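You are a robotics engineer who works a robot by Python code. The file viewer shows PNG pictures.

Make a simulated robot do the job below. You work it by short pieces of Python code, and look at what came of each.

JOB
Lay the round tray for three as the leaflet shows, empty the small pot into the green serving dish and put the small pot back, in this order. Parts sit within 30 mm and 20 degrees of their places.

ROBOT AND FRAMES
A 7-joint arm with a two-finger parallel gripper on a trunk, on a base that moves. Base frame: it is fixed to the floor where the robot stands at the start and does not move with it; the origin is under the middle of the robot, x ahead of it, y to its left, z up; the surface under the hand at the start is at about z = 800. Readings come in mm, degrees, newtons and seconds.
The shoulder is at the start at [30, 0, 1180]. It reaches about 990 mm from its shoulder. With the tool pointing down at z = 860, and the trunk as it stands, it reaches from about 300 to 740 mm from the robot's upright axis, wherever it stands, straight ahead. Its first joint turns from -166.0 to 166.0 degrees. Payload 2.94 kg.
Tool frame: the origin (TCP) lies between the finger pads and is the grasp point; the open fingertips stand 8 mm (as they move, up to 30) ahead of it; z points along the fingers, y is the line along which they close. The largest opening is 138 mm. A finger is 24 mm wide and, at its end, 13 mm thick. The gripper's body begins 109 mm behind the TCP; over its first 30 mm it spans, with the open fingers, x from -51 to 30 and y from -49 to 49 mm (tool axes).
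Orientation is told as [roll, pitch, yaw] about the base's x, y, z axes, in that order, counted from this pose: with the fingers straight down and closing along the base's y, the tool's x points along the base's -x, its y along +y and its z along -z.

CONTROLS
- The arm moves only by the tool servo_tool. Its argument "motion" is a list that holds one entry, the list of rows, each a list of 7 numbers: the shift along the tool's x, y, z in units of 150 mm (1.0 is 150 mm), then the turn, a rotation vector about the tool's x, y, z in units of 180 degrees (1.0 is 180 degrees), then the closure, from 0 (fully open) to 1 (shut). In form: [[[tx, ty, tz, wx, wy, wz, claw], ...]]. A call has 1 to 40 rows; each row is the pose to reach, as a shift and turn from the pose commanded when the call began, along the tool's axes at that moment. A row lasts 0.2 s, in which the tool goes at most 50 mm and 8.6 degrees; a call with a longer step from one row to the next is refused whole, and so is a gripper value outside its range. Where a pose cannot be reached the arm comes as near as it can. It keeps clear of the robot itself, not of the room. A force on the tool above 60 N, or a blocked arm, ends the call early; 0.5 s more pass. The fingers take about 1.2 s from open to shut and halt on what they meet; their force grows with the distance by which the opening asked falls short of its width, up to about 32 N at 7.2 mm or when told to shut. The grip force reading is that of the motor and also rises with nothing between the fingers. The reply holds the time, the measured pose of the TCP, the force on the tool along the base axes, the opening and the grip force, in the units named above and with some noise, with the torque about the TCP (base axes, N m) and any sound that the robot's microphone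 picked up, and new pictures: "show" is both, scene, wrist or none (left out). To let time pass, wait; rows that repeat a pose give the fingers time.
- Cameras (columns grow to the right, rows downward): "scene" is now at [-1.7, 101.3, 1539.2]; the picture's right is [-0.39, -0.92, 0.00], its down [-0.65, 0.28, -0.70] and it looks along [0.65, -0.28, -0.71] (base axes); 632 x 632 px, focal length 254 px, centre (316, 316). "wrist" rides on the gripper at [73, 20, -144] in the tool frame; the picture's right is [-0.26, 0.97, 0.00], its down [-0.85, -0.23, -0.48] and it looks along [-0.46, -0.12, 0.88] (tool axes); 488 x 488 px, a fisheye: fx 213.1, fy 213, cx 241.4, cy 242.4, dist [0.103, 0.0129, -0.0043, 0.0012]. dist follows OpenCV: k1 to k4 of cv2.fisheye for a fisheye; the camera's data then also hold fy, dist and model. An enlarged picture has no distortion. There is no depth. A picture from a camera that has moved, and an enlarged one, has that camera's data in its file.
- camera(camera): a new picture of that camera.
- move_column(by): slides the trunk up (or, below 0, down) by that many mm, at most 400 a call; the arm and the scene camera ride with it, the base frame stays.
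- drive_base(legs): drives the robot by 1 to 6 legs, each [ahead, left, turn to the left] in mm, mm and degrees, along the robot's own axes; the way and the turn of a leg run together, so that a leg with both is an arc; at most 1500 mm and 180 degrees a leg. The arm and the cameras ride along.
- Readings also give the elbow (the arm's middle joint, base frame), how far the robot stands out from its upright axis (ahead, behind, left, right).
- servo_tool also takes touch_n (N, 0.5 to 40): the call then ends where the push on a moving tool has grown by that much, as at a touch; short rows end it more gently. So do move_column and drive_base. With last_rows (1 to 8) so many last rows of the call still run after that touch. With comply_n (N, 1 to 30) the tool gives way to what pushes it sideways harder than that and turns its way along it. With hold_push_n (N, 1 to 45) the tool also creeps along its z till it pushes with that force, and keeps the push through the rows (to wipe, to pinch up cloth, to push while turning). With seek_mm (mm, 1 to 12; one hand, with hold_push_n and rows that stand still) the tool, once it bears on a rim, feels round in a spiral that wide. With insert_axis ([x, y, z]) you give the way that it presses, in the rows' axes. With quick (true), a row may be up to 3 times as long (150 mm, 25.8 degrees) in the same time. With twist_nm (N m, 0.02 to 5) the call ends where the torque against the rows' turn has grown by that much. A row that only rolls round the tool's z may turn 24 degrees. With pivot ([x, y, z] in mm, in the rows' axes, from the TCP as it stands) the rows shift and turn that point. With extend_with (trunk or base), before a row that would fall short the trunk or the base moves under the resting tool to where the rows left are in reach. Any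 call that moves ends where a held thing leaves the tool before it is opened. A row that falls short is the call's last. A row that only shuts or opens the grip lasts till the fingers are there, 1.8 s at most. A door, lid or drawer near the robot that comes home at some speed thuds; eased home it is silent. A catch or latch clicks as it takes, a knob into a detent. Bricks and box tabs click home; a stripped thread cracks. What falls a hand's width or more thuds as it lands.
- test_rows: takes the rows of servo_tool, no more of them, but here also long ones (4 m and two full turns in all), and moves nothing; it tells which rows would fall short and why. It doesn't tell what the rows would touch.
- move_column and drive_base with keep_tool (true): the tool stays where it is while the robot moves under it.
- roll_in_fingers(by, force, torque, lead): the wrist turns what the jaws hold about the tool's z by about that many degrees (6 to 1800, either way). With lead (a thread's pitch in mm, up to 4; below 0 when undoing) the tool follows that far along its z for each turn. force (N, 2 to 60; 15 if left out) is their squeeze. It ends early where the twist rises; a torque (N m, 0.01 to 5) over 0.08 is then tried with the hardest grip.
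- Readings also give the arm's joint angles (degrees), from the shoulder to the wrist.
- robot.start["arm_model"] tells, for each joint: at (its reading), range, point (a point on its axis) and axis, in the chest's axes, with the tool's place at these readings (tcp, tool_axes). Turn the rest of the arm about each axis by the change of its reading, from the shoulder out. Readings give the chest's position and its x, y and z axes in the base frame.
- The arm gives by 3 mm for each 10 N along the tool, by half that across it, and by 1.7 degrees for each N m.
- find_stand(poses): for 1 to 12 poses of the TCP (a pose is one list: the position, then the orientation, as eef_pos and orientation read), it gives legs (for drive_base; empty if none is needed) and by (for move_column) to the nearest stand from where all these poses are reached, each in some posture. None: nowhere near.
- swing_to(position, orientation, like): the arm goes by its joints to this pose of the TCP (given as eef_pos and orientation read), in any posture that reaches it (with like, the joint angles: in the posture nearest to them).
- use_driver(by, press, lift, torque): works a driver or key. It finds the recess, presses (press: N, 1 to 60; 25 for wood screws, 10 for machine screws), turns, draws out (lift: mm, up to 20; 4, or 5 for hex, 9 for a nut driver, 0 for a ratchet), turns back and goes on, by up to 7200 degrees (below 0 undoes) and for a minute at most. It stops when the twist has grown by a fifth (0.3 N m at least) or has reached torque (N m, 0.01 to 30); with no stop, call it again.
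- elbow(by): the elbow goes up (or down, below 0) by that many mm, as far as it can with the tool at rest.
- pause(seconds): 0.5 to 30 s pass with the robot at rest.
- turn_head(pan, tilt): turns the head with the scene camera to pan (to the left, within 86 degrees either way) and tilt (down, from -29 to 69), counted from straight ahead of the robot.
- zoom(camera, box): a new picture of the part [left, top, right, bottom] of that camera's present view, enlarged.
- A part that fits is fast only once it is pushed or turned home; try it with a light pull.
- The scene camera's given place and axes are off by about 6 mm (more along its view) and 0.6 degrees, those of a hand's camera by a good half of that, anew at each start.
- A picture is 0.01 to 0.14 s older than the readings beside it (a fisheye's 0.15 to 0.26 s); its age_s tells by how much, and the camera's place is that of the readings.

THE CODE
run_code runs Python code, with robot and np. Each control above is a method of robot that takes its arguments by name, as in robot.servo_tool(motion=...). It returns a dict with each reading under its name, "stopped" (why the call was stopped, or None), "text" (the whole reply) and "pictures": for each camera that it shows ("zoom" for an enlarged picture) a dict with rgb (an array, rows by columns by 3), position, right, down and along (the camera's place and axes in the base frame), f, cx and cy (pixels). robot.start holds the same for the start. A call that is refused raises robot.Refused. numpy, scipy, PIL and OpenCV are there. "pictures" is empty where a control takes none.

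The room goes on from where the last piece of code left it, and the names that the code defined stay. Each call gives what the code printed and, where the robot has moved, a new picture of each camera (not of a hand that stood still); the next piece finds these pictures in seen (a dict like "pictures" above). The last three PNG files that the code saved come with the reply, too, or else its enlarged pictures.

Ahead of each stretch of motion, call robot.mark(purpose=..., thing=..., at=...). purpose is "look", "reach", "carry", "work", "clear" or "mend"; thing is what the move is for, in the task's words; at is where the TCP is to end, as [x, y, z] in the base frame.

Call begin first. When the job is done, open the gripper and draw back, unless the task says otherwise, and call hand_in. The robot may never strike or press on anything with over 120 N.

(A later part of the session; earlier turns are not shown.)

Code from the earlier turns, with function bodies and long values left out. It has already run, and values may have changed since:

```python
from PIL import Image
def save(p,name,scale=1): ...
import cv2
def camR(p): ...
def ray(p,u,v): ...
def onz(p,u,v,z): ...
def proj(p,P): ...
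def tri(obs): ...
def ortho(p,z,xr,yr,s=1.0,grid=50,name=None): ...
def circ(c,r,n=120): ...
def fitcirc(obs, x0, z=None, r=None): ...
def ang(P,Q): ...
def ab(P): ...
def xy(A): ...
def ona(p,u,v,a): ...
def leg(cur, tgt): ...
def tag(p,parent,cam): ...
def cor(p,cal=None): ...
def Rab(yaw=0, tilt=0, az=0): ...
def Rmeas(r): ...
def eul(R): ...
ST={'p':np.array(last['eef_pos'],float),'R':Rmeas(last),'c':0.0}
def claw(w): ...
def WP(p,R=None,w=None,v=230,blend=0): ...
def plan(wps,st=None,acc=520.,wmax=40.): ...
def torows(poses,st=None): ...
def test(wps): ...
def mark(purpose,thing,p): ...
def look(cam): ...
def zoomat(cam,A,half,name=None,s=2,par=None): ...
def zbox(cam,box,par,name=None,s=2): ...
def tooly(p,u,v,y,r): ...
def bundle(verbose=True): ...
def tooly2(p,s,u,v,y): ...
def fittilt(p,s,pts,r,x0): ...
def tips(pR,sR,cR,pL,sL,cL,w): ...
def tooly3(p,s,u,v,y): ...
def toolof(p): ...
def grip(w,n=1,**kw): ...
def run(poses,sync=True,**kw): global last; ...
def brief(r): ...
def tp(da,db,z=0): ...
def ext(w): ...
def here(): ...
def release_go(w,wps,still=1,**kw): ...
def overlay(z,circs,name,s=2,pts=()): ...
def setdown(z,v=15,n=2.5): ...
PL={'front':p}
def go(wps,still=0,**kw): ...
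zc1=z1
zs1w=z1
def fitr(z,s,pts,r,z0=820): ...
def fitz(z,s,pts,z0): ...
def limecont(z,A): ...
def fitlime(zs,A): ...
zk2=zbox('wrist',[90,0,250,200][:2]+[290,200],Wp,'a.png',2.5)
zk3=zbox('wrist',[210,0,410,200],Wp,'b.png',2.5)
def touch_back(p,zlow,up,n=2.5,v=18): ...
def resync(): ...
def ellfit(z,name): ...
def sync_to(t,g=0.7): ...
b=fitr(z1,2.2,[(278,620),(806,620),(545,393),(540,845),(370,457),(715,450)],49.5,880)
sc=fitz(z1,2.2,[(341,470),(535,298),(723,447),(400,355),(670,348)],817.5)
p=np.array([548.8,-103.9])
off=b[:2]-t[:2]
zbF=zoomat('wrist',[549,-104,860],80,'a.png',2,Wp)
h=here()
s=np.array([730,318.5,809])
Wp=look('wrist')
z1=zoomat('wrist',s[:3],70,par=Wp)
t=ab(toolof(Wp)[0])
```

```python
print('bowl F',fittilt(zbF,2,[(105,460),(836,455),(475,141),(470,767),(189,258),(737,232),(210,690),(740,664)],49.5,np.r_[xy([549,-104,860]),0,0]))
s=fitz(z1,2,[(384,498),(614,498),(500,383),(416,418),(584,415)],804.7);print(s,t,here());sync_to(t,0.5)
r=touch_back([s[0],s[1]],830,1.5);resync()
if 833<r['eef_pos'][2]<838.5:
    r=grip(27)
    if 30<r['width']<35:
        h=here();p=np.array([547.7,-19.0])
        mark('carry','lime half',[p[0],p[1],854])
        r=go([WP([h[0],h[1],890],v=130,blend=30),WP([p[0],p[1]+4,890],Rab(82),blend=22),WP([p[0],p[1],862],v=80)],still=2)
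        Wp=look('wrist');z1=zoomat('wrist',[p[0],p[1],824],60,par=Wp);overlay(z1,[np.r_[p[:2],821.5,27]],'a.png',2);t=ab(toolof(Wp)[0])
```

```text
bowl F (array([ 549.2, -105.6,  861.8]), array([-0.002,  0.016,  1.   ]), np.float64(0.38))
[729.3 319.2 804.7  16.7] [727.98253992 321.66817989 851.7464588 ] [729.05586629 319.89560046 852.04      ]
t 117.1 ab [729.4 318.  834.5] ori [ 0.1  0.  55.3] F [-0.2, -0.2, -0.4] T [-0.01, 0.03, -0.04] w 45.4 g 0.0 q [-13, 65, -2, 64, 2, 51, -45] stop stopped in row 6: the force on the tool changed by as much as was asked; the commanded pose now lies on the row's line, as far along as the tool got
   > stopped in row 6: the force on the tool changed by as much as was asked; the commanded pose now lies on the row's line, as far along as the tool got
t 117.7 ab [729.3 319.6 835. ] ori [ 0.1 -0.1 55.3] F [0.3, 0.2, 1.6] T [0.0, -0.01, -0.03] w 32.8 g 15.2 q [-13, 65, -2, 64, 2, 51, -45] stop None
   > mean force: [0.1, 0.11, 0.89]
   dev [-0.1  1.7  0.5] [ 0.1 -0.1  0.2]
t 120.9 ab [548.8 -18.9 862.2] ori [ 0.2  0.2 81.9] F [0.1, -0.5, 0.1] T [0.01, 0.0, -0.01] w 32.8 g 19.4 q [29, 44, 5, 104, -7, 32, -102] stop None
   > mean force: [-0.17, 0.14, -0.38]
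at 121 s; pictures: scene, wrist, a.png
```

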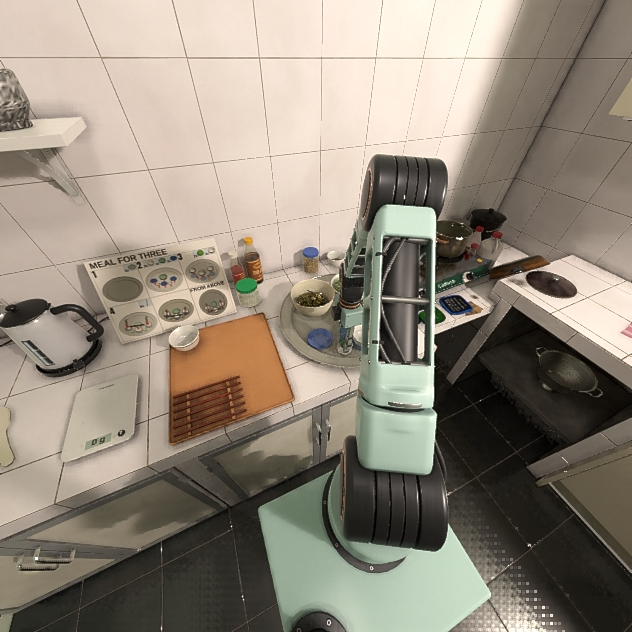

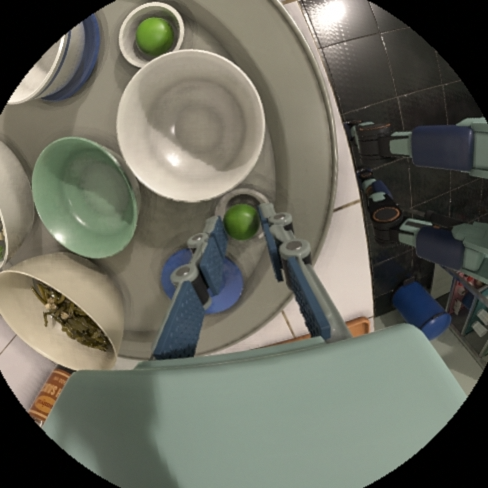

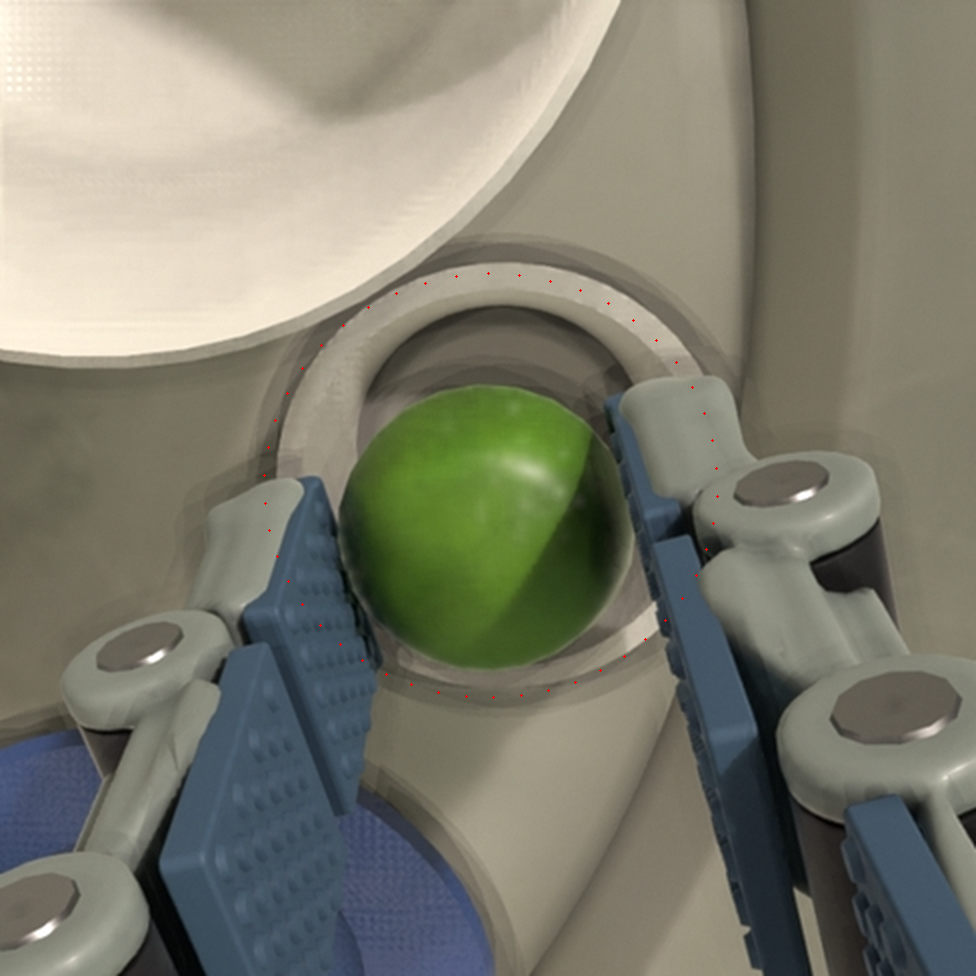

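```python
c=fitr(z1,2,[(277,465),(500,261),(703,376),(500,685),(350,321),(630,303),(655,634)],27)
l=fitz(z1,2,[(339,520),(632,520),(487,385),(385,425),(585,420)],t[2]-30.3);print('cup',c,'lime',l,'tool',t,here())
zt8=zbox('wrist',[15,30,285,300],Wp,'b.png',2.2)
d=c[:2]-l[:2];h=here();zt=853.0;print(d,zt)
r=go([WP([h[0]+d[0],h[1]+d[1],zt],v=30)],still=1)
mark('clear','lime half',here());r=grip(42)
Wp=look('wrist');zoomat('wrist',[547,-19,815],45,'a.png',1.4,Wp)
h=here();s=np.array([787.5,483.5,860]);RB1=Rab(22,14,22)
wps=[WP([h[0],h[1],915],v=170,blend=35),WP([670,250,925],Rab(50,7,50),w=116,blend=120),WP([s[0],s[1],925],RB1,blend=22),WP([s[0],s[1],897],v=100)]
test(wps+[WP([s[0],s[1],866])])
mark('reach','rice bowl',[s[0],s[1],866])
r=go(wps,still=2)
Wp=look('wrist');z1=zoomat('wrist',s[:3],110,par=Wp);overlay(z1,[np.r_[s,49.5]],'c.png',2.2);t=ab(toolof(Wp)[0])
```

```text
cup [546.  -19.1 820.2] lime [547.7 -20.5 833.   16.5] tool [548.49319893 -19.88911256 863.26474408] [548.14129609 -18.94563199 862.08      ]
[-1.7  1.4] 853.0
t 121.7 ab [548.7 -17.6 853.1] ori [ 0.3  0.2 81.9] F [0.2, 0.0, -0.9] T [-0.04, 0.02, 0.04] w 32.8 g 18.7 q [28, 45, 5, 104, -7, 31, -101] stop None
   dev [ 2.3 -0.1  0.1] [ 0.   0.3 -0.1]
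t 122.2 ab [548.7 -17.7 853.4] ori [ 0.2 -0.3 81.9] F [0.3, 0.4, 0.3] T [-0.02, 0.0, 0.0] w 41.6 g 0.1 q [29, 45, 5, 104, -7, 31, -102] stop None
   > mean force: [0.09, 0.03, -0.33]
19 every row is in reach
t 126.2 ab [784.  480.5 895.7] ori [ -0.1 -14.3  22.1] F [0.5, -0.3, 0.2] T [0.05, 0.01, -0.01] w 116.5 g 0.1 q [-28, 67, -9, 52, 10, 48, -3] stop None
   > mean force: [0.32, -0.43, 0.28]
   dev [-3.5 -3.  -1.3] [-0.1 -0.3  0.1]
at 126 s; pictures: scene, wrist, b.png, a.png, c.png
```

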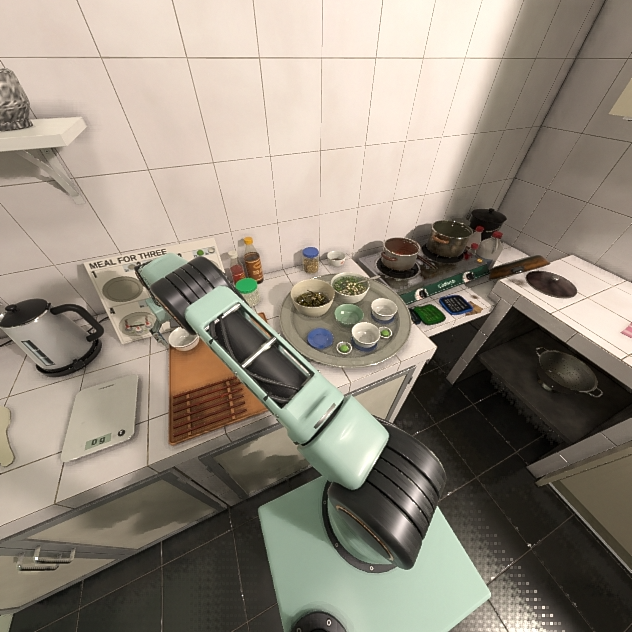

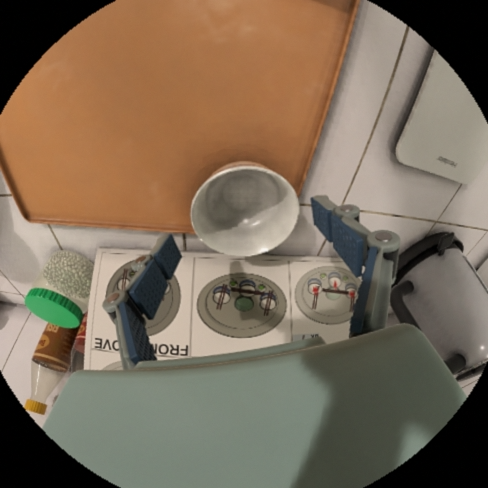

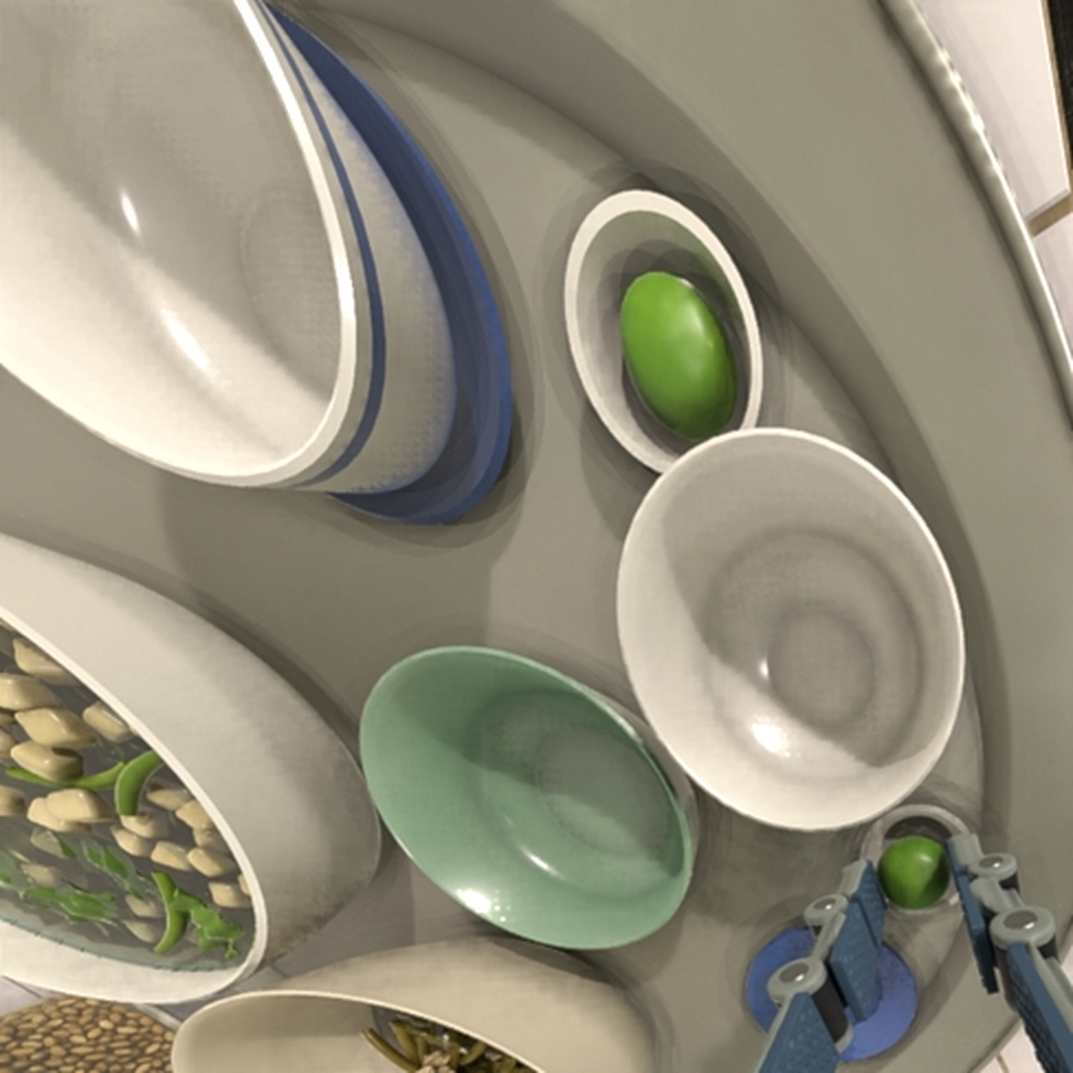

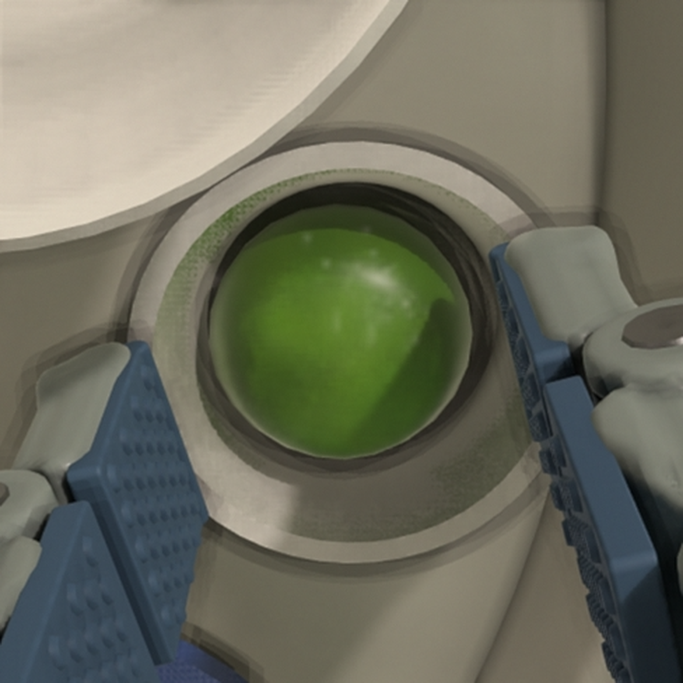

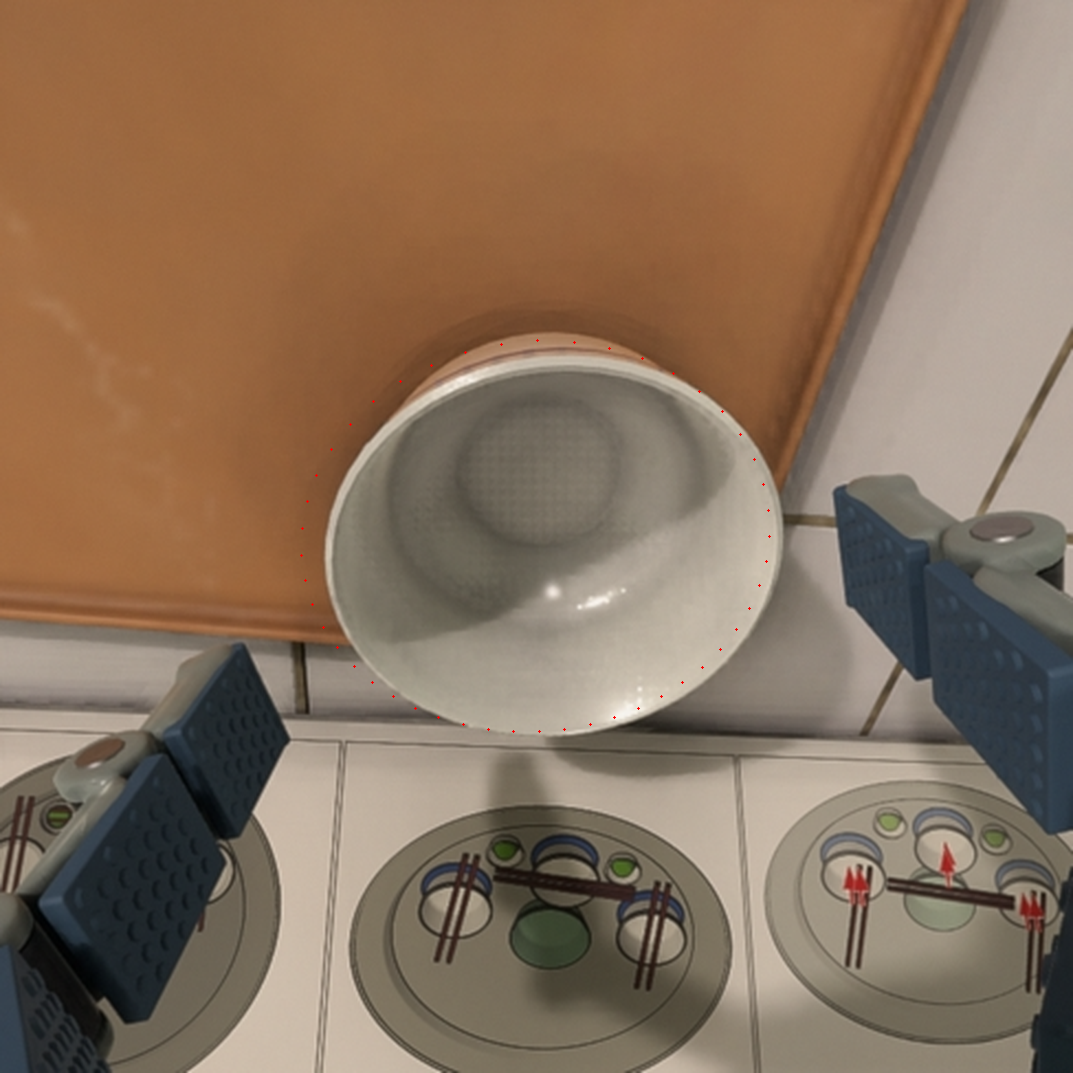

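```python
pts=[(325,556),(784,525),(565,356),(540,737)];s=fitr(z1,2.2,pts,49.5,860);s2=fitz(z1,2.2,pts,860);print(s,s2,t,here())
zl6=zbox('wrist',[195,265,295,350][:2]+[295,365],Wp,'a.png',2.2)
Sp=look('scene');zts2=zbox('scene',[295,280,405,390],Sp,'b.png',1.8)
sync_to(t,0.5);s=(s+s2[:3])/2
r=go([WP([s[0]-1,s[1]-0.3,866],v=90)],still=1)
if abs(r['force'][2])<3: r=grip(92.5)
```

```text
[790.3 488.1 859. ] [789.6 487.9 860.   49.2] [783.15952826 480.73814744 895.60149825] [786.09794412 482.31228223 896.48      ]
t 127.1 ab [789.5 490.3 866.2] ori [ -0.2 -14.3  22.2] F [-0.1, 0.2, 0.8] T [0.0, 0.0, -0.02] w 116.5 g 0.0 q [-28, 71, -9, 47, 10, 48, -2] stop None
   dev [0.5 2.6 0.2] [-0.2 -0.2  0.1]
t 128.2 ab [789.4 490.4 866.4] ori [ -0.1 -14.3  22.2] F [1.3, -0.2, 1.4] T [0.02, -0.02, 0.0] w 99.1 g 25.2 q [-28, 71, -9, 47, 10, 48, -2] stop None
   > mean force: [0.02, 0.13, 0.85]
   dev [0.3 1.7 0.3] [ 0.  -0.1  0.1]
at 128 s; pictures: scene, wrist, a.png, b.png
```

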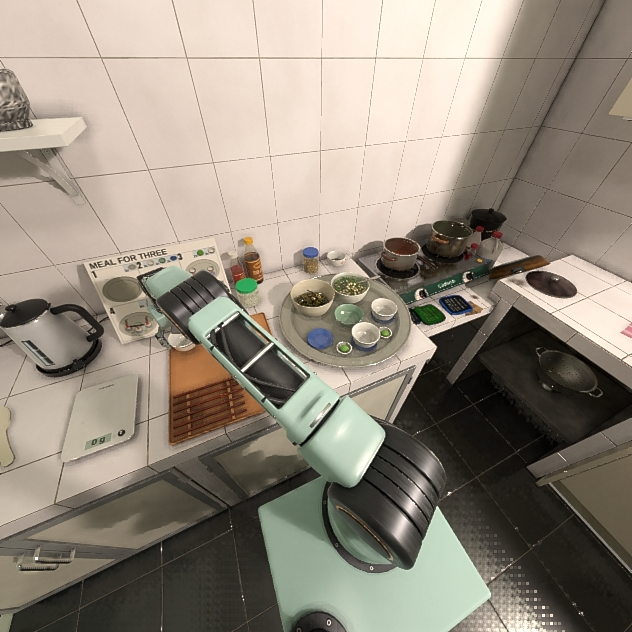

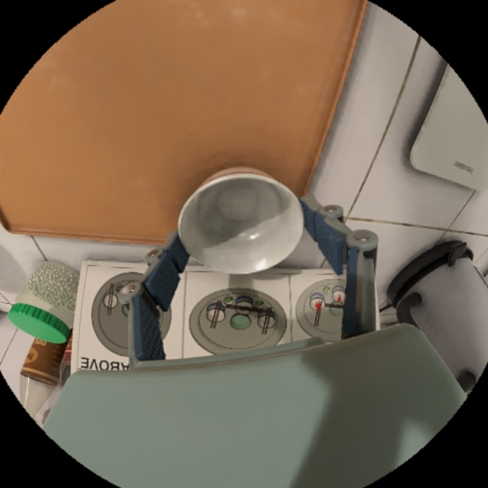

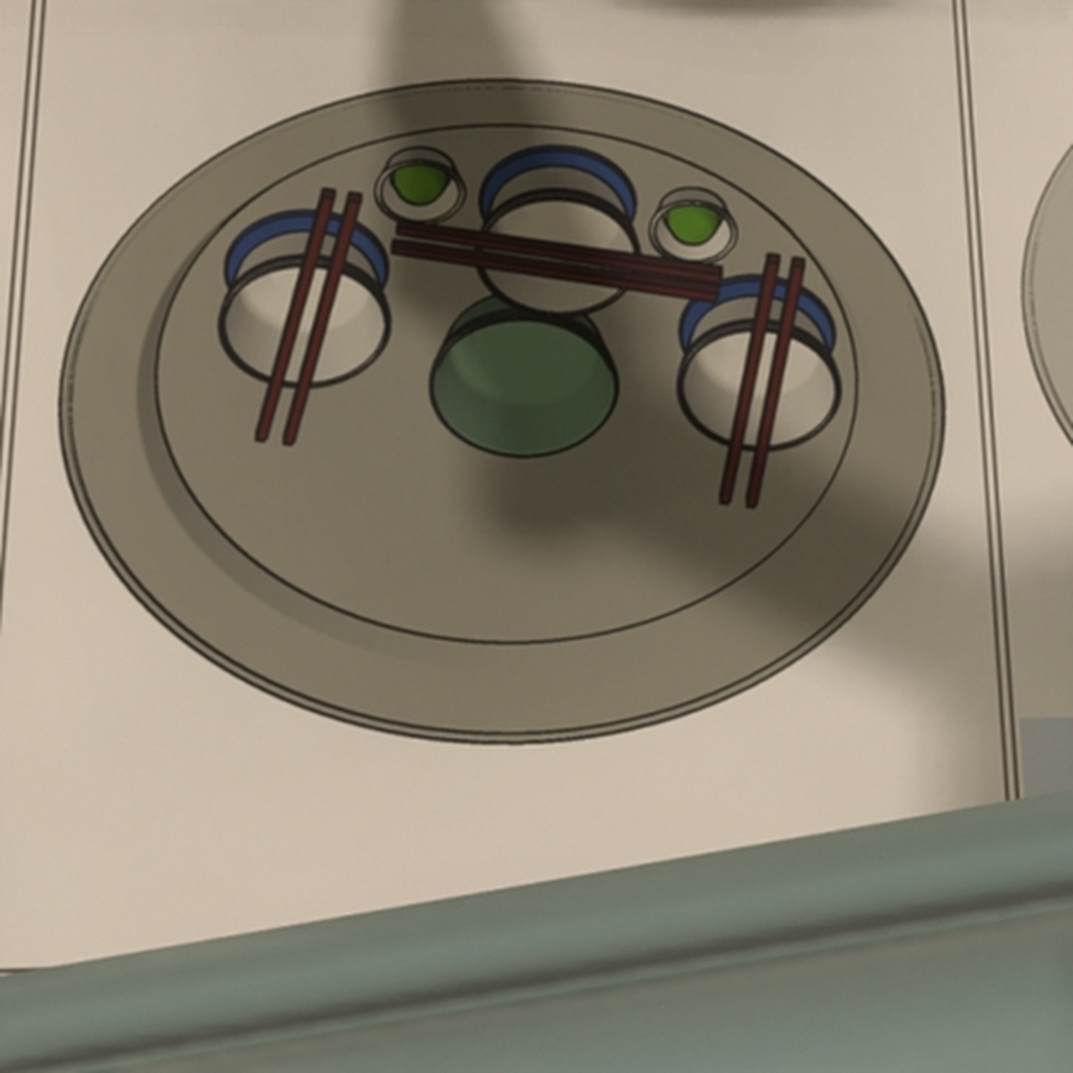

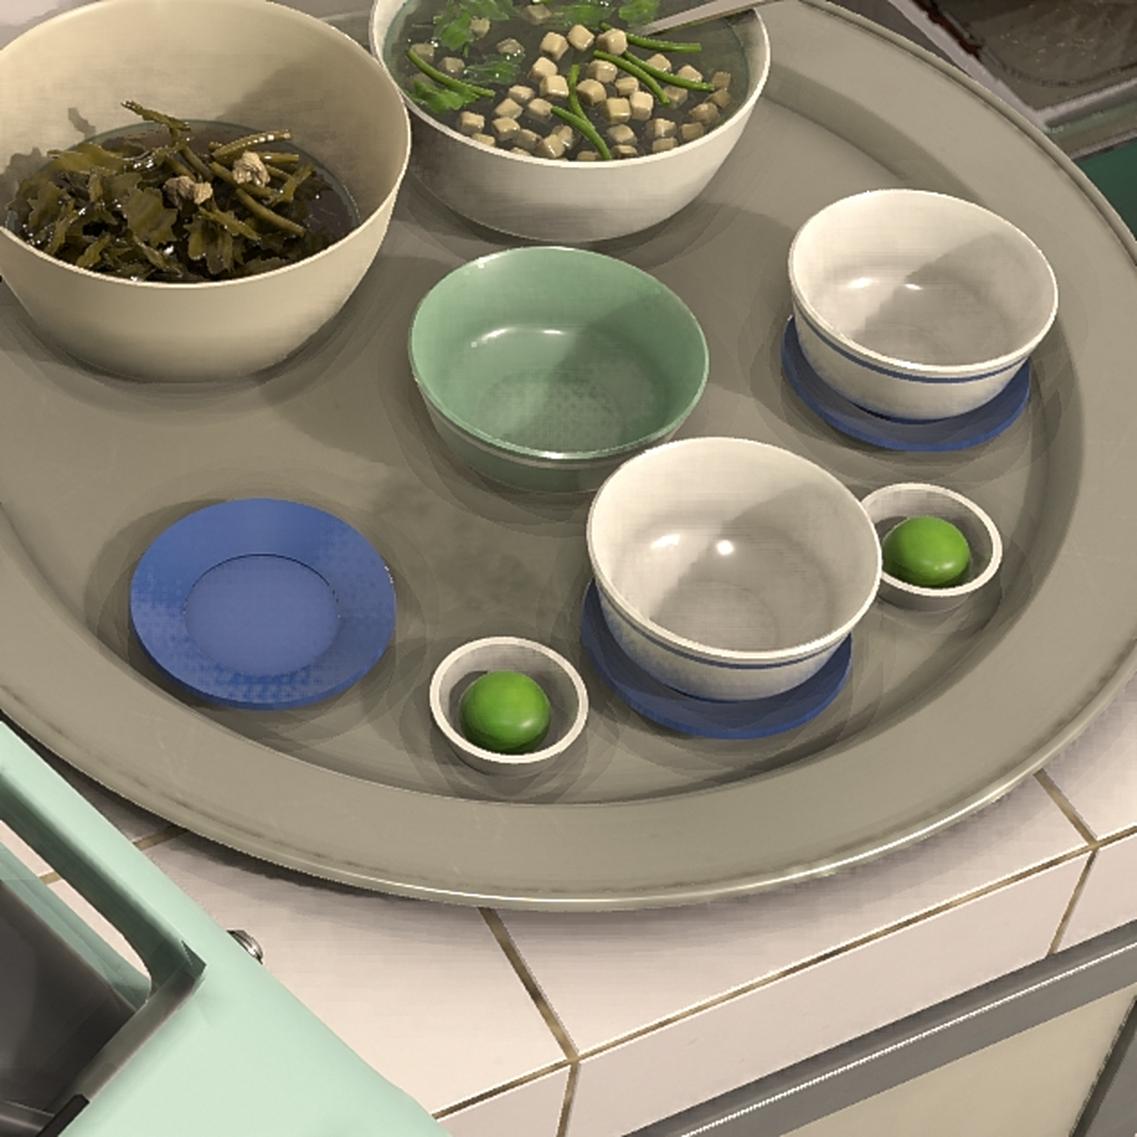

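```python
h=here();p=PL['left']
print('left saucer',fitz(zts2,1.8,[(131,598),(397,605),(262,498),(262,705)],817.5))
mark('carry','rice bowl',[p[0],p[1],868])
r=go([WP([h[0]-8,h[1]-4,915],v=150,blend=35),WP([p[0],p[1]+8,918],Rab(0,14,0),blend=25),WP([p[0],p[1],886],v=100)],still=2)
Wp=look('wrist');z1=zoomat('wrist',[p[0],p[1],850],110,par=Wp);t=ab(toolof(Wp)[0]);overlay(z1,[np.r_[p[:2],817,47.7],np.r_[t[:2],t[2]-7,49.5]],'a.png',2.2)
```

```text
left saucer [625.7  37.7 817.5  47.5]
t 131.9 ab [625.6  35.5 886.3] ori [ -0.2 -13.5   0. ] F [0.7, -0.4, -0.7] T [0.0, -0.05, 0.03] w 99.1 g 25.1 q [16, 41, -3, 107, 17, 20, -33] stop None
   > mean force: [-0.16, -0.21, -1.48]
   dev [ 0.4 -2.   0.3] [ 0.   0.5 -0. ]
at 132 s; pictures: scene, wrist, a.png
```

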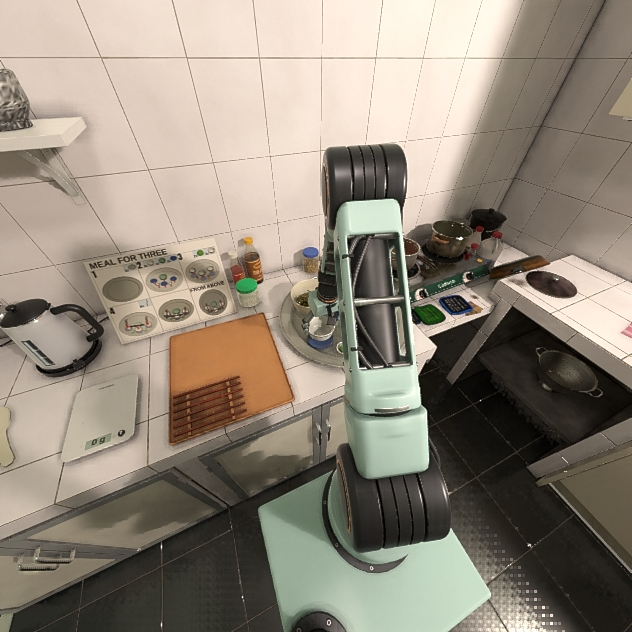

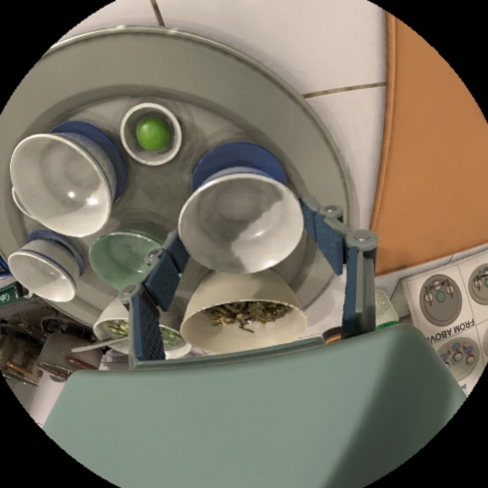

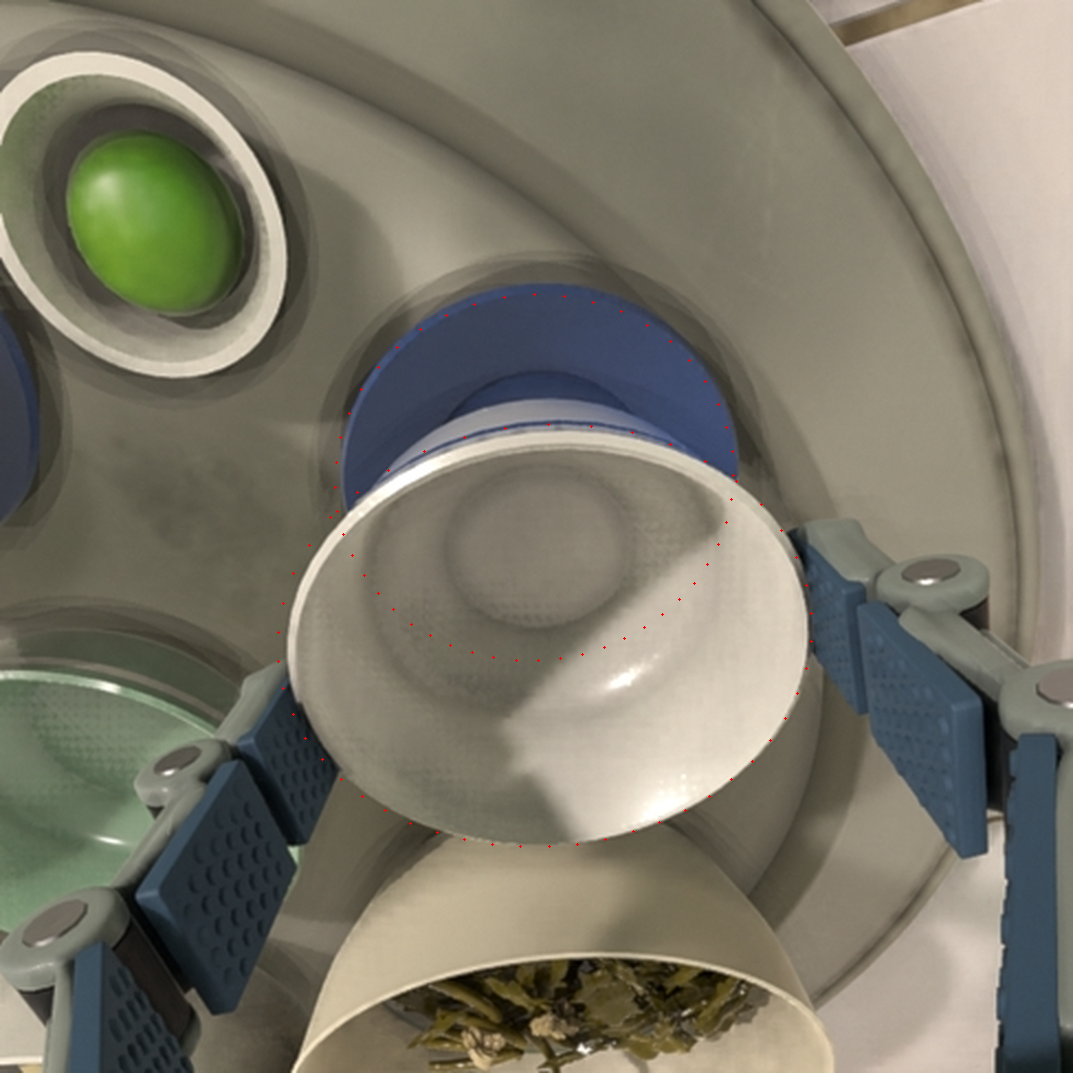

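```python
bp=[(287,650),(809,615),(560,432),(535,844),(370,496),(725,470)]
b=fitr(z1,2.2,bp,49.5,880);print(b,t,here(),fittilt(z1,2.2,bp,49.5,np.r_[xy(b),0,0]))
sp=[(342,470),(540,283),(738,458),(400,340),(680,340)];print('saucer',fitz(z1,2.2,sp,815),fitr(z1,2.2,sp,47.7))
p=np.array([624.8,38.3]);off=np.clip(b[:2]-t[:2],-1.5,1.5);print(off);sync_to(t,0.5)
r=go([WP([p[0]-off[0],p[1]-off[1],875],v=40),WP([p[0]-off[0],p[1]-off[1],861],v=15)],touch_n=3)
if r['stopped'] and r['eef_pos'][2]<871:
    mark('clear','rice bowl',here());r=grip(113)
Wp=look('wrist');zbL=zoomat('wrist',[625,38,860],80,'a.png',2,Wp)
```

```text
[628.9  36.7 878.3] [626.77961368  36.1071118  887.59063751] [625.37537858  36.68158996 886.12      ] (array([628.6,  36.9, 878.8]), array([0.021, 0.048, 0.999]), np.float64(0.23))
saucer [624.1  39.2 815.   47.5] [624.4  39.2 814.3]
[1.5       0.5928882]
t 133.7 ab [624.1  37.5 868.6] ori [  0.1 -13.8   0. ] F [-0.8, 0.0, 0.0] T [-0.06, 0.02, 0.0] w 99.1 g 24.8 q [17, 43, -1, 107, 17, 17, -34] stop stopped in row 6: the force on the tool changed by as much as was asked; the commanded pose now lies on the row's line, as far along as the tool got
   > stopped in row 6: the force on the tool changed by as much as was asked; the commanded pose now lies on the row's line, as far along as the tool got
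t 134.2 ab [624.1  37.5 868.6] ori [  0.1 -13.8   0. ] F [0.3, 0.3, 0.8] T [-0.01, 0.01, -0.01] w 113.3 g 0.0 q [17, 43, -1, 107, 17, 17, -34] stop None
   > mean force: [-0.38, 0.48, 0.25]
at 134 s; pictures: scene, wrist, a.png
```

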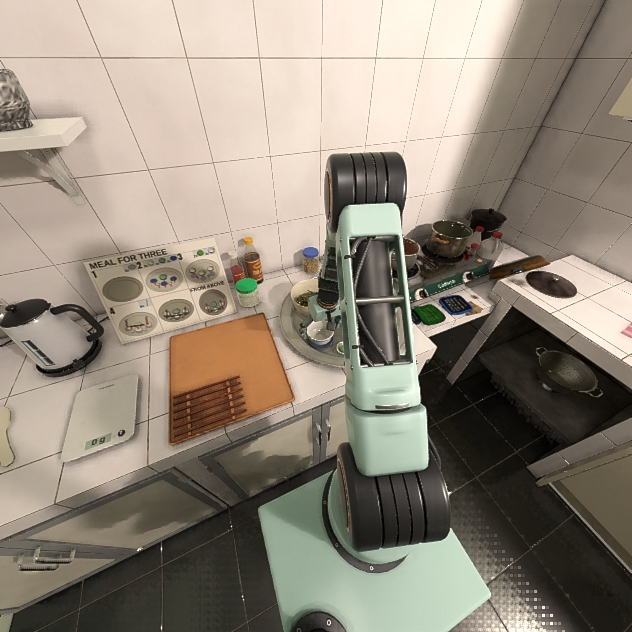

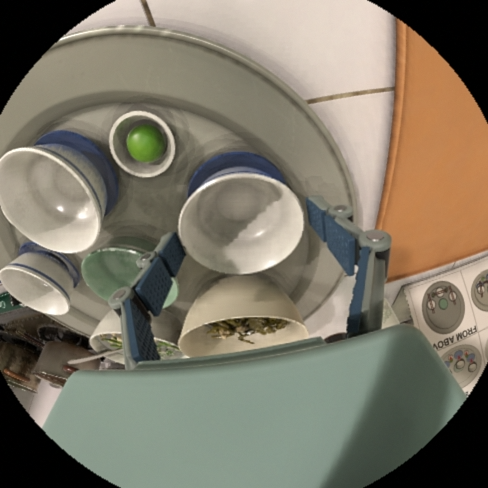

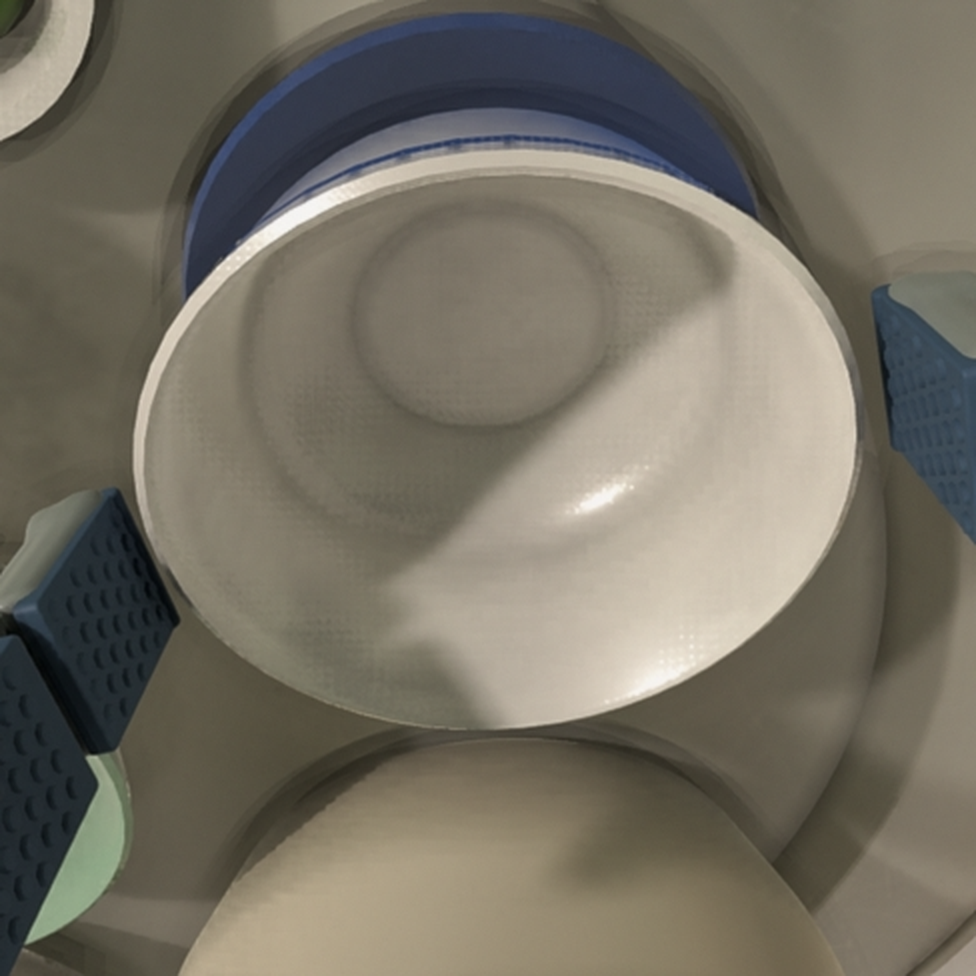

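```python
print('bowl L',fittilt(zbL,2,[(132,465),(864,420),(510,149),(500,731),(184,300),(758,220),(230,655),(780,610)],49.5,np.r_[xy([625,38,860]),0,0]))
def P(z,s,u,v,h): return ab(onz(cor(z),u/s,v/s,h)).round(1)
print('thin ends',[P(zk2,2.5,u,v,821)[:2].tolist() for u,v in ((788,917),(767,844),(737,757),(702,654),(664,535),(618,392))])
print('thick ends',[P(zk3,2.5,u,v,822.5)[:2].tolist() for u,v in ((439,922),(463,840),(483,740),(510,622),(542,486),(580,318))])
print('thin width',P(zc1,2.2,477,722,821),P(zc1,2.2,500,722,821),'thick',P(zs1w,2.2,1007,345,822.5),P(zs1w,2.2,984,373,822.5))
h=here();s=np.array([584,437,857.5])
wps=[WP([h[0],h[1],918],v=170,blend=35),WP([s[0],s[1],905],Rab(-91.5),w=11,blend=25),WP(s,v=90)]
test(wps)
mark('reach','chopstick',[s[0],s[1],843])
r=go(wps,still=2)
Wp=look('wrist');z1=zoomat('wrist',[s[0],s[1],822],75,'a.png',2.4,Wp);t=ab(toolof(Wp)[0]);print(t)
```

```text
bowl L (array([623.9,  40.1, 861.9]), array([-0.002,  0.016,  1.   ]), np.float64(0.15))
thin ends [[579.6, 347.4], [556.7, 348.9], [533.0, 349.1], [509.0, 349.4], [485.7, 350.3], [462.4, 351.2]]
thick ends [[585.6, 542.1], [563.0, 544.3], [539.1, 544.1], [515.2, 544.7], [492.2, 545.6], [468.7, 546.1]]
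thin width [487.1 343.3 821. ] [482.  343.4 821. ] thick [584.7 543.1 822.5] [590.9 543.1 822.5]
18 every row is in reach
t 138.3 ab [583.6 437.6 857.8] ori [  0.    0.1 -91.6] F [0.0, 0.6, -0.1] T [-0.01, -0.02, -0.01] w 11.0 g 0.1 q [-51, 55, -33, 93, 40, 44, 91] stop None
   > mean force: [0.35, 0.14, -0.2]
[583.42264985 438.73762539 857.90351824]
at 138 s; pictures: scene, wrist, a.png
```

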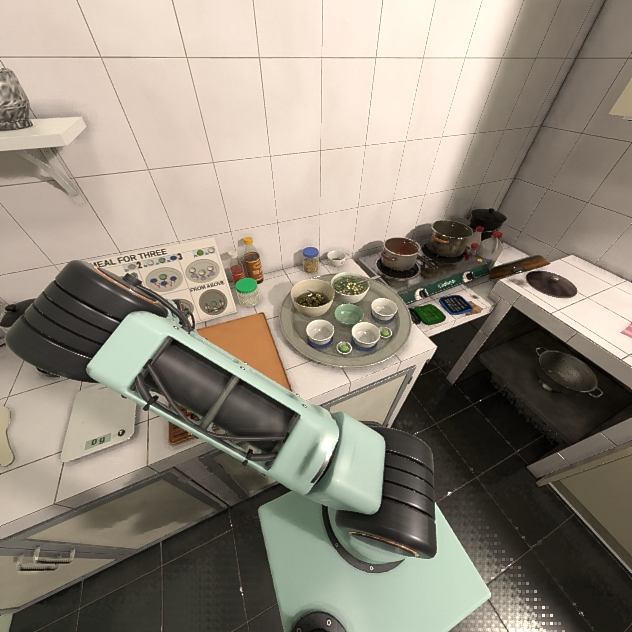

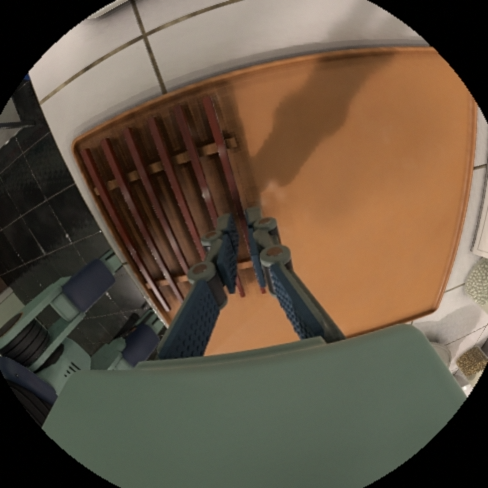

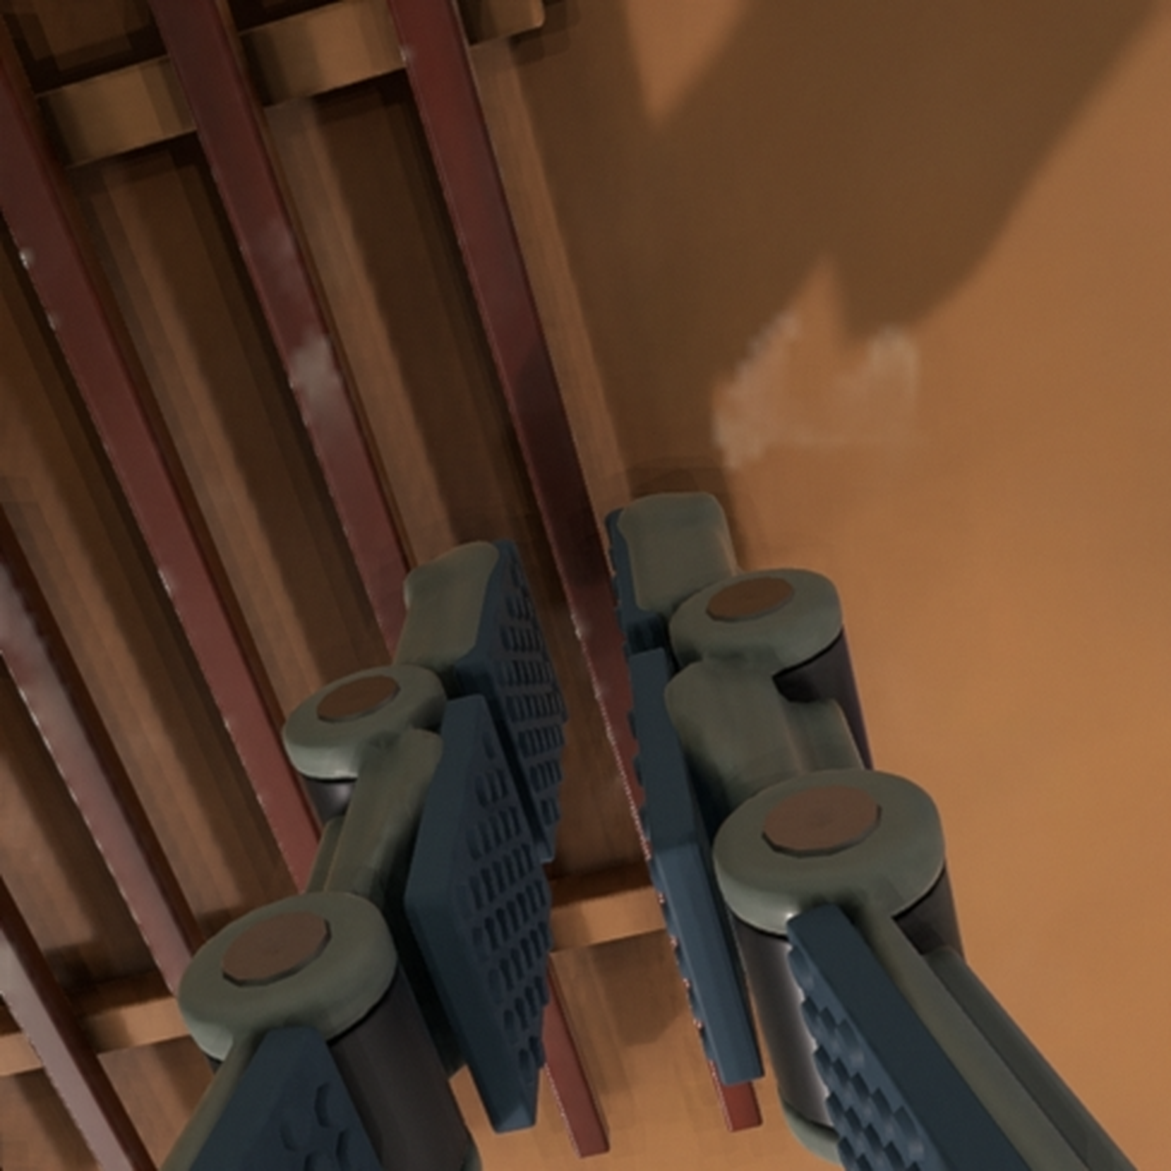

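```python
def orthot(z,h,xr=(-70,110),yr=(-60,35),s=8,name=None,w=11,gain=1.5):
    # top-down view at height h in the tool's horizontal axes; rows: tool x, cols: tool y
    pt,R=toolof(z);ex=R[:,0].copy();ex[2]=0;ex/=np.linalg.norm(ex);ey=np.cross([0,0,-1],ex)
    tip=pt+R[:,2]*ext(w)
    xs=np.arange(xr[1],xr[0],-1/s);ys=np.arange(yr[0],yr[1],1/s);X,Y=np.meshgrid(xs,ys,indexing='ij')
    Pw=tip+X[...,None]*ex+Y[...,None]*ey;Pw[...,2]=h
    uv=proj(cor(z),Pw).astype(np.float32);im=cv2.remap(z['rgb'].astype('uint8'),uv[...,0],uv[...,1],cv2.INTER_CUBIC)
    raw=im.copy();im=np.ascontiguousarray(np.clip(im*gain,0,255).astype('uint8'))
    f=lambda x,y:(int(round((y-yr[0])*s)),int(round((xr[1]-x)*s)))
    for sg in (-1,1): cv2.rectangle(im,f(12,sg*w/2),f(-12,sg*(w/2+13)),(0,255,255),1)
    for y in range(int(yr[0]//10*10),int(yr[1]),10): cv2.line(im,f(xr[1],y),f(xr[1]-3,y),(255,255,0),1);cv2.putText(im,str(y),(f(0,y)[0]-10,40),0,0.45,(255,255,0),1)
    for x in range(int(xr[0]//10*10),int(xr[1]),10): cv2.putText(im,str(x),(2,f(x,0)[1]+4),0,0.45,(255,255,0),1)
    for x in np.arange(xr[0],xr[1],2): cv2.circle(im,f(x,0),0,(0,255,0),-1)
    if name: Image.fromarray(im).save(name)
    return raw,xs,ys
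def toolz(p,s,u,v,zz):
    pt,R=toolof(p);q=cor(p);o=R.T@(q['position']-pt);d=R.T@ray(q,u/s,v/s);return (o+d*(zz-o[2])/d[2]).round(1)
print(toolz(z1,2.4,605,517,28.4),toolz(z1,2.4,512,541,28.4),toolz(z1,2.4,716,494,27.4),toolz(z1,2.4,408,575,27.4))
zK=zbox('wrist',[110,70,350,310],Wp)
raw,xs,ys=orthot(zK,821.5,xr=(-105,115),yr=(-85,25),s=6,name='a.png')
```

```text
[11.3  6.1 28.4] [11.3 -5.1 28.4] [10.9 19.  27.4] [ 10.9 -17.9  27.4]
at 138 s; pictures: a.png
```

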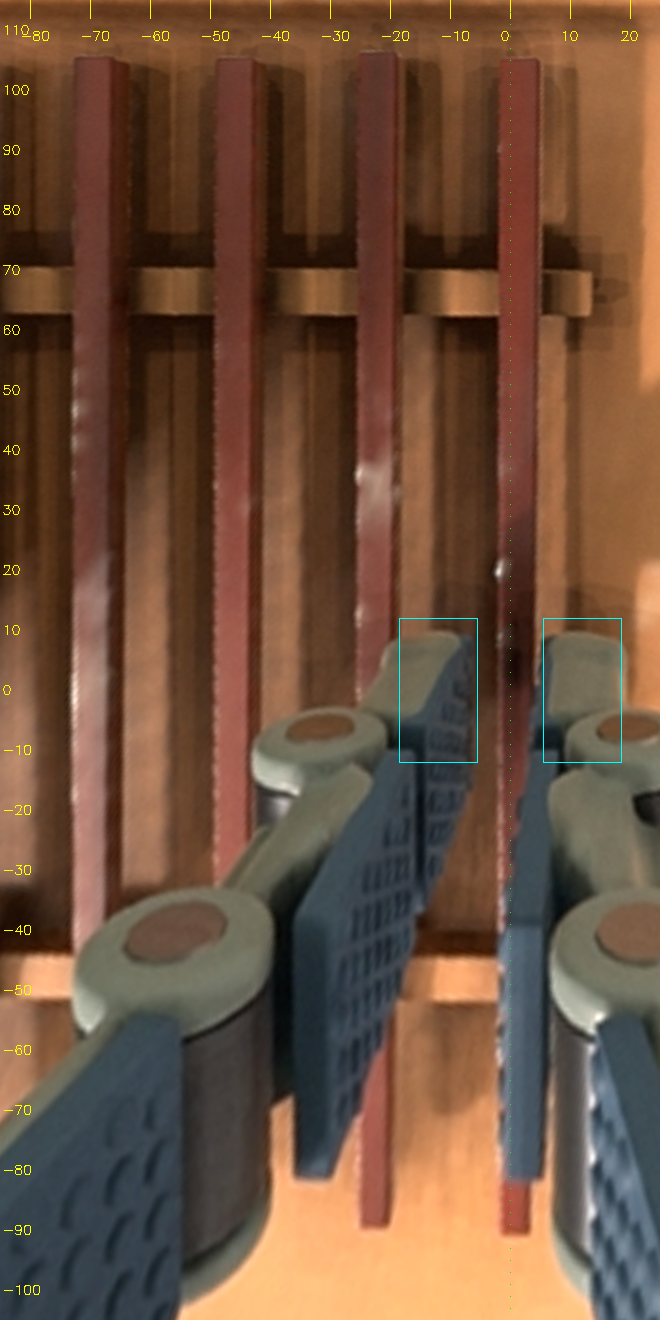

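```python
def stickdown(dy,z=843.4,dx=0):
    t=ab(toolof(Wp)[0]);h=here();ey=ab(ST['R'][:,1]);ex=ab(ST['R'][:,0]);q=h+dy*ey+dx*ex
    r=go([WP([q[0],q[1],h[2]-5],v=25),WP([q[0],q[1],z+(h[2]-t[2])*0.5],v=25)],still=1,touch_n=2)
    return r
r=stickdown(0.5)
if not r['stopped']: r=grip(0)
Wp=look('wrist');z1=zoomat('wrist',[s[0],s[1],822],75,'a.png',2,Wp)
```

```text
t 139.8 ab [584.3 438.8 843.3] ori [  0.    0.1 -91.5] F [0.1, 0.9, -0.8] T [0.01, -0.05, -0.04] w 11.0 g 0.0 q [-51, 57, -32, 93, 41, 43, 90] stop None
   dev [-0.1  1.6  0. ] [ 0.1 -0.   0. ]
t 140.6 ab [584.2 438.9 843.3] ori [  0.    0.1 -91.5] F [-0.1, -0.3, 0.0] T [0.04, 0.02, 0.0] w 6.4 g 31.3 q [-51, 57, -32, 93, 41, 43, 90] stop None
   > mean force: [0.17, 0.02, 0.24]
at 141 s; pictures: scene, wrist, a.png
```

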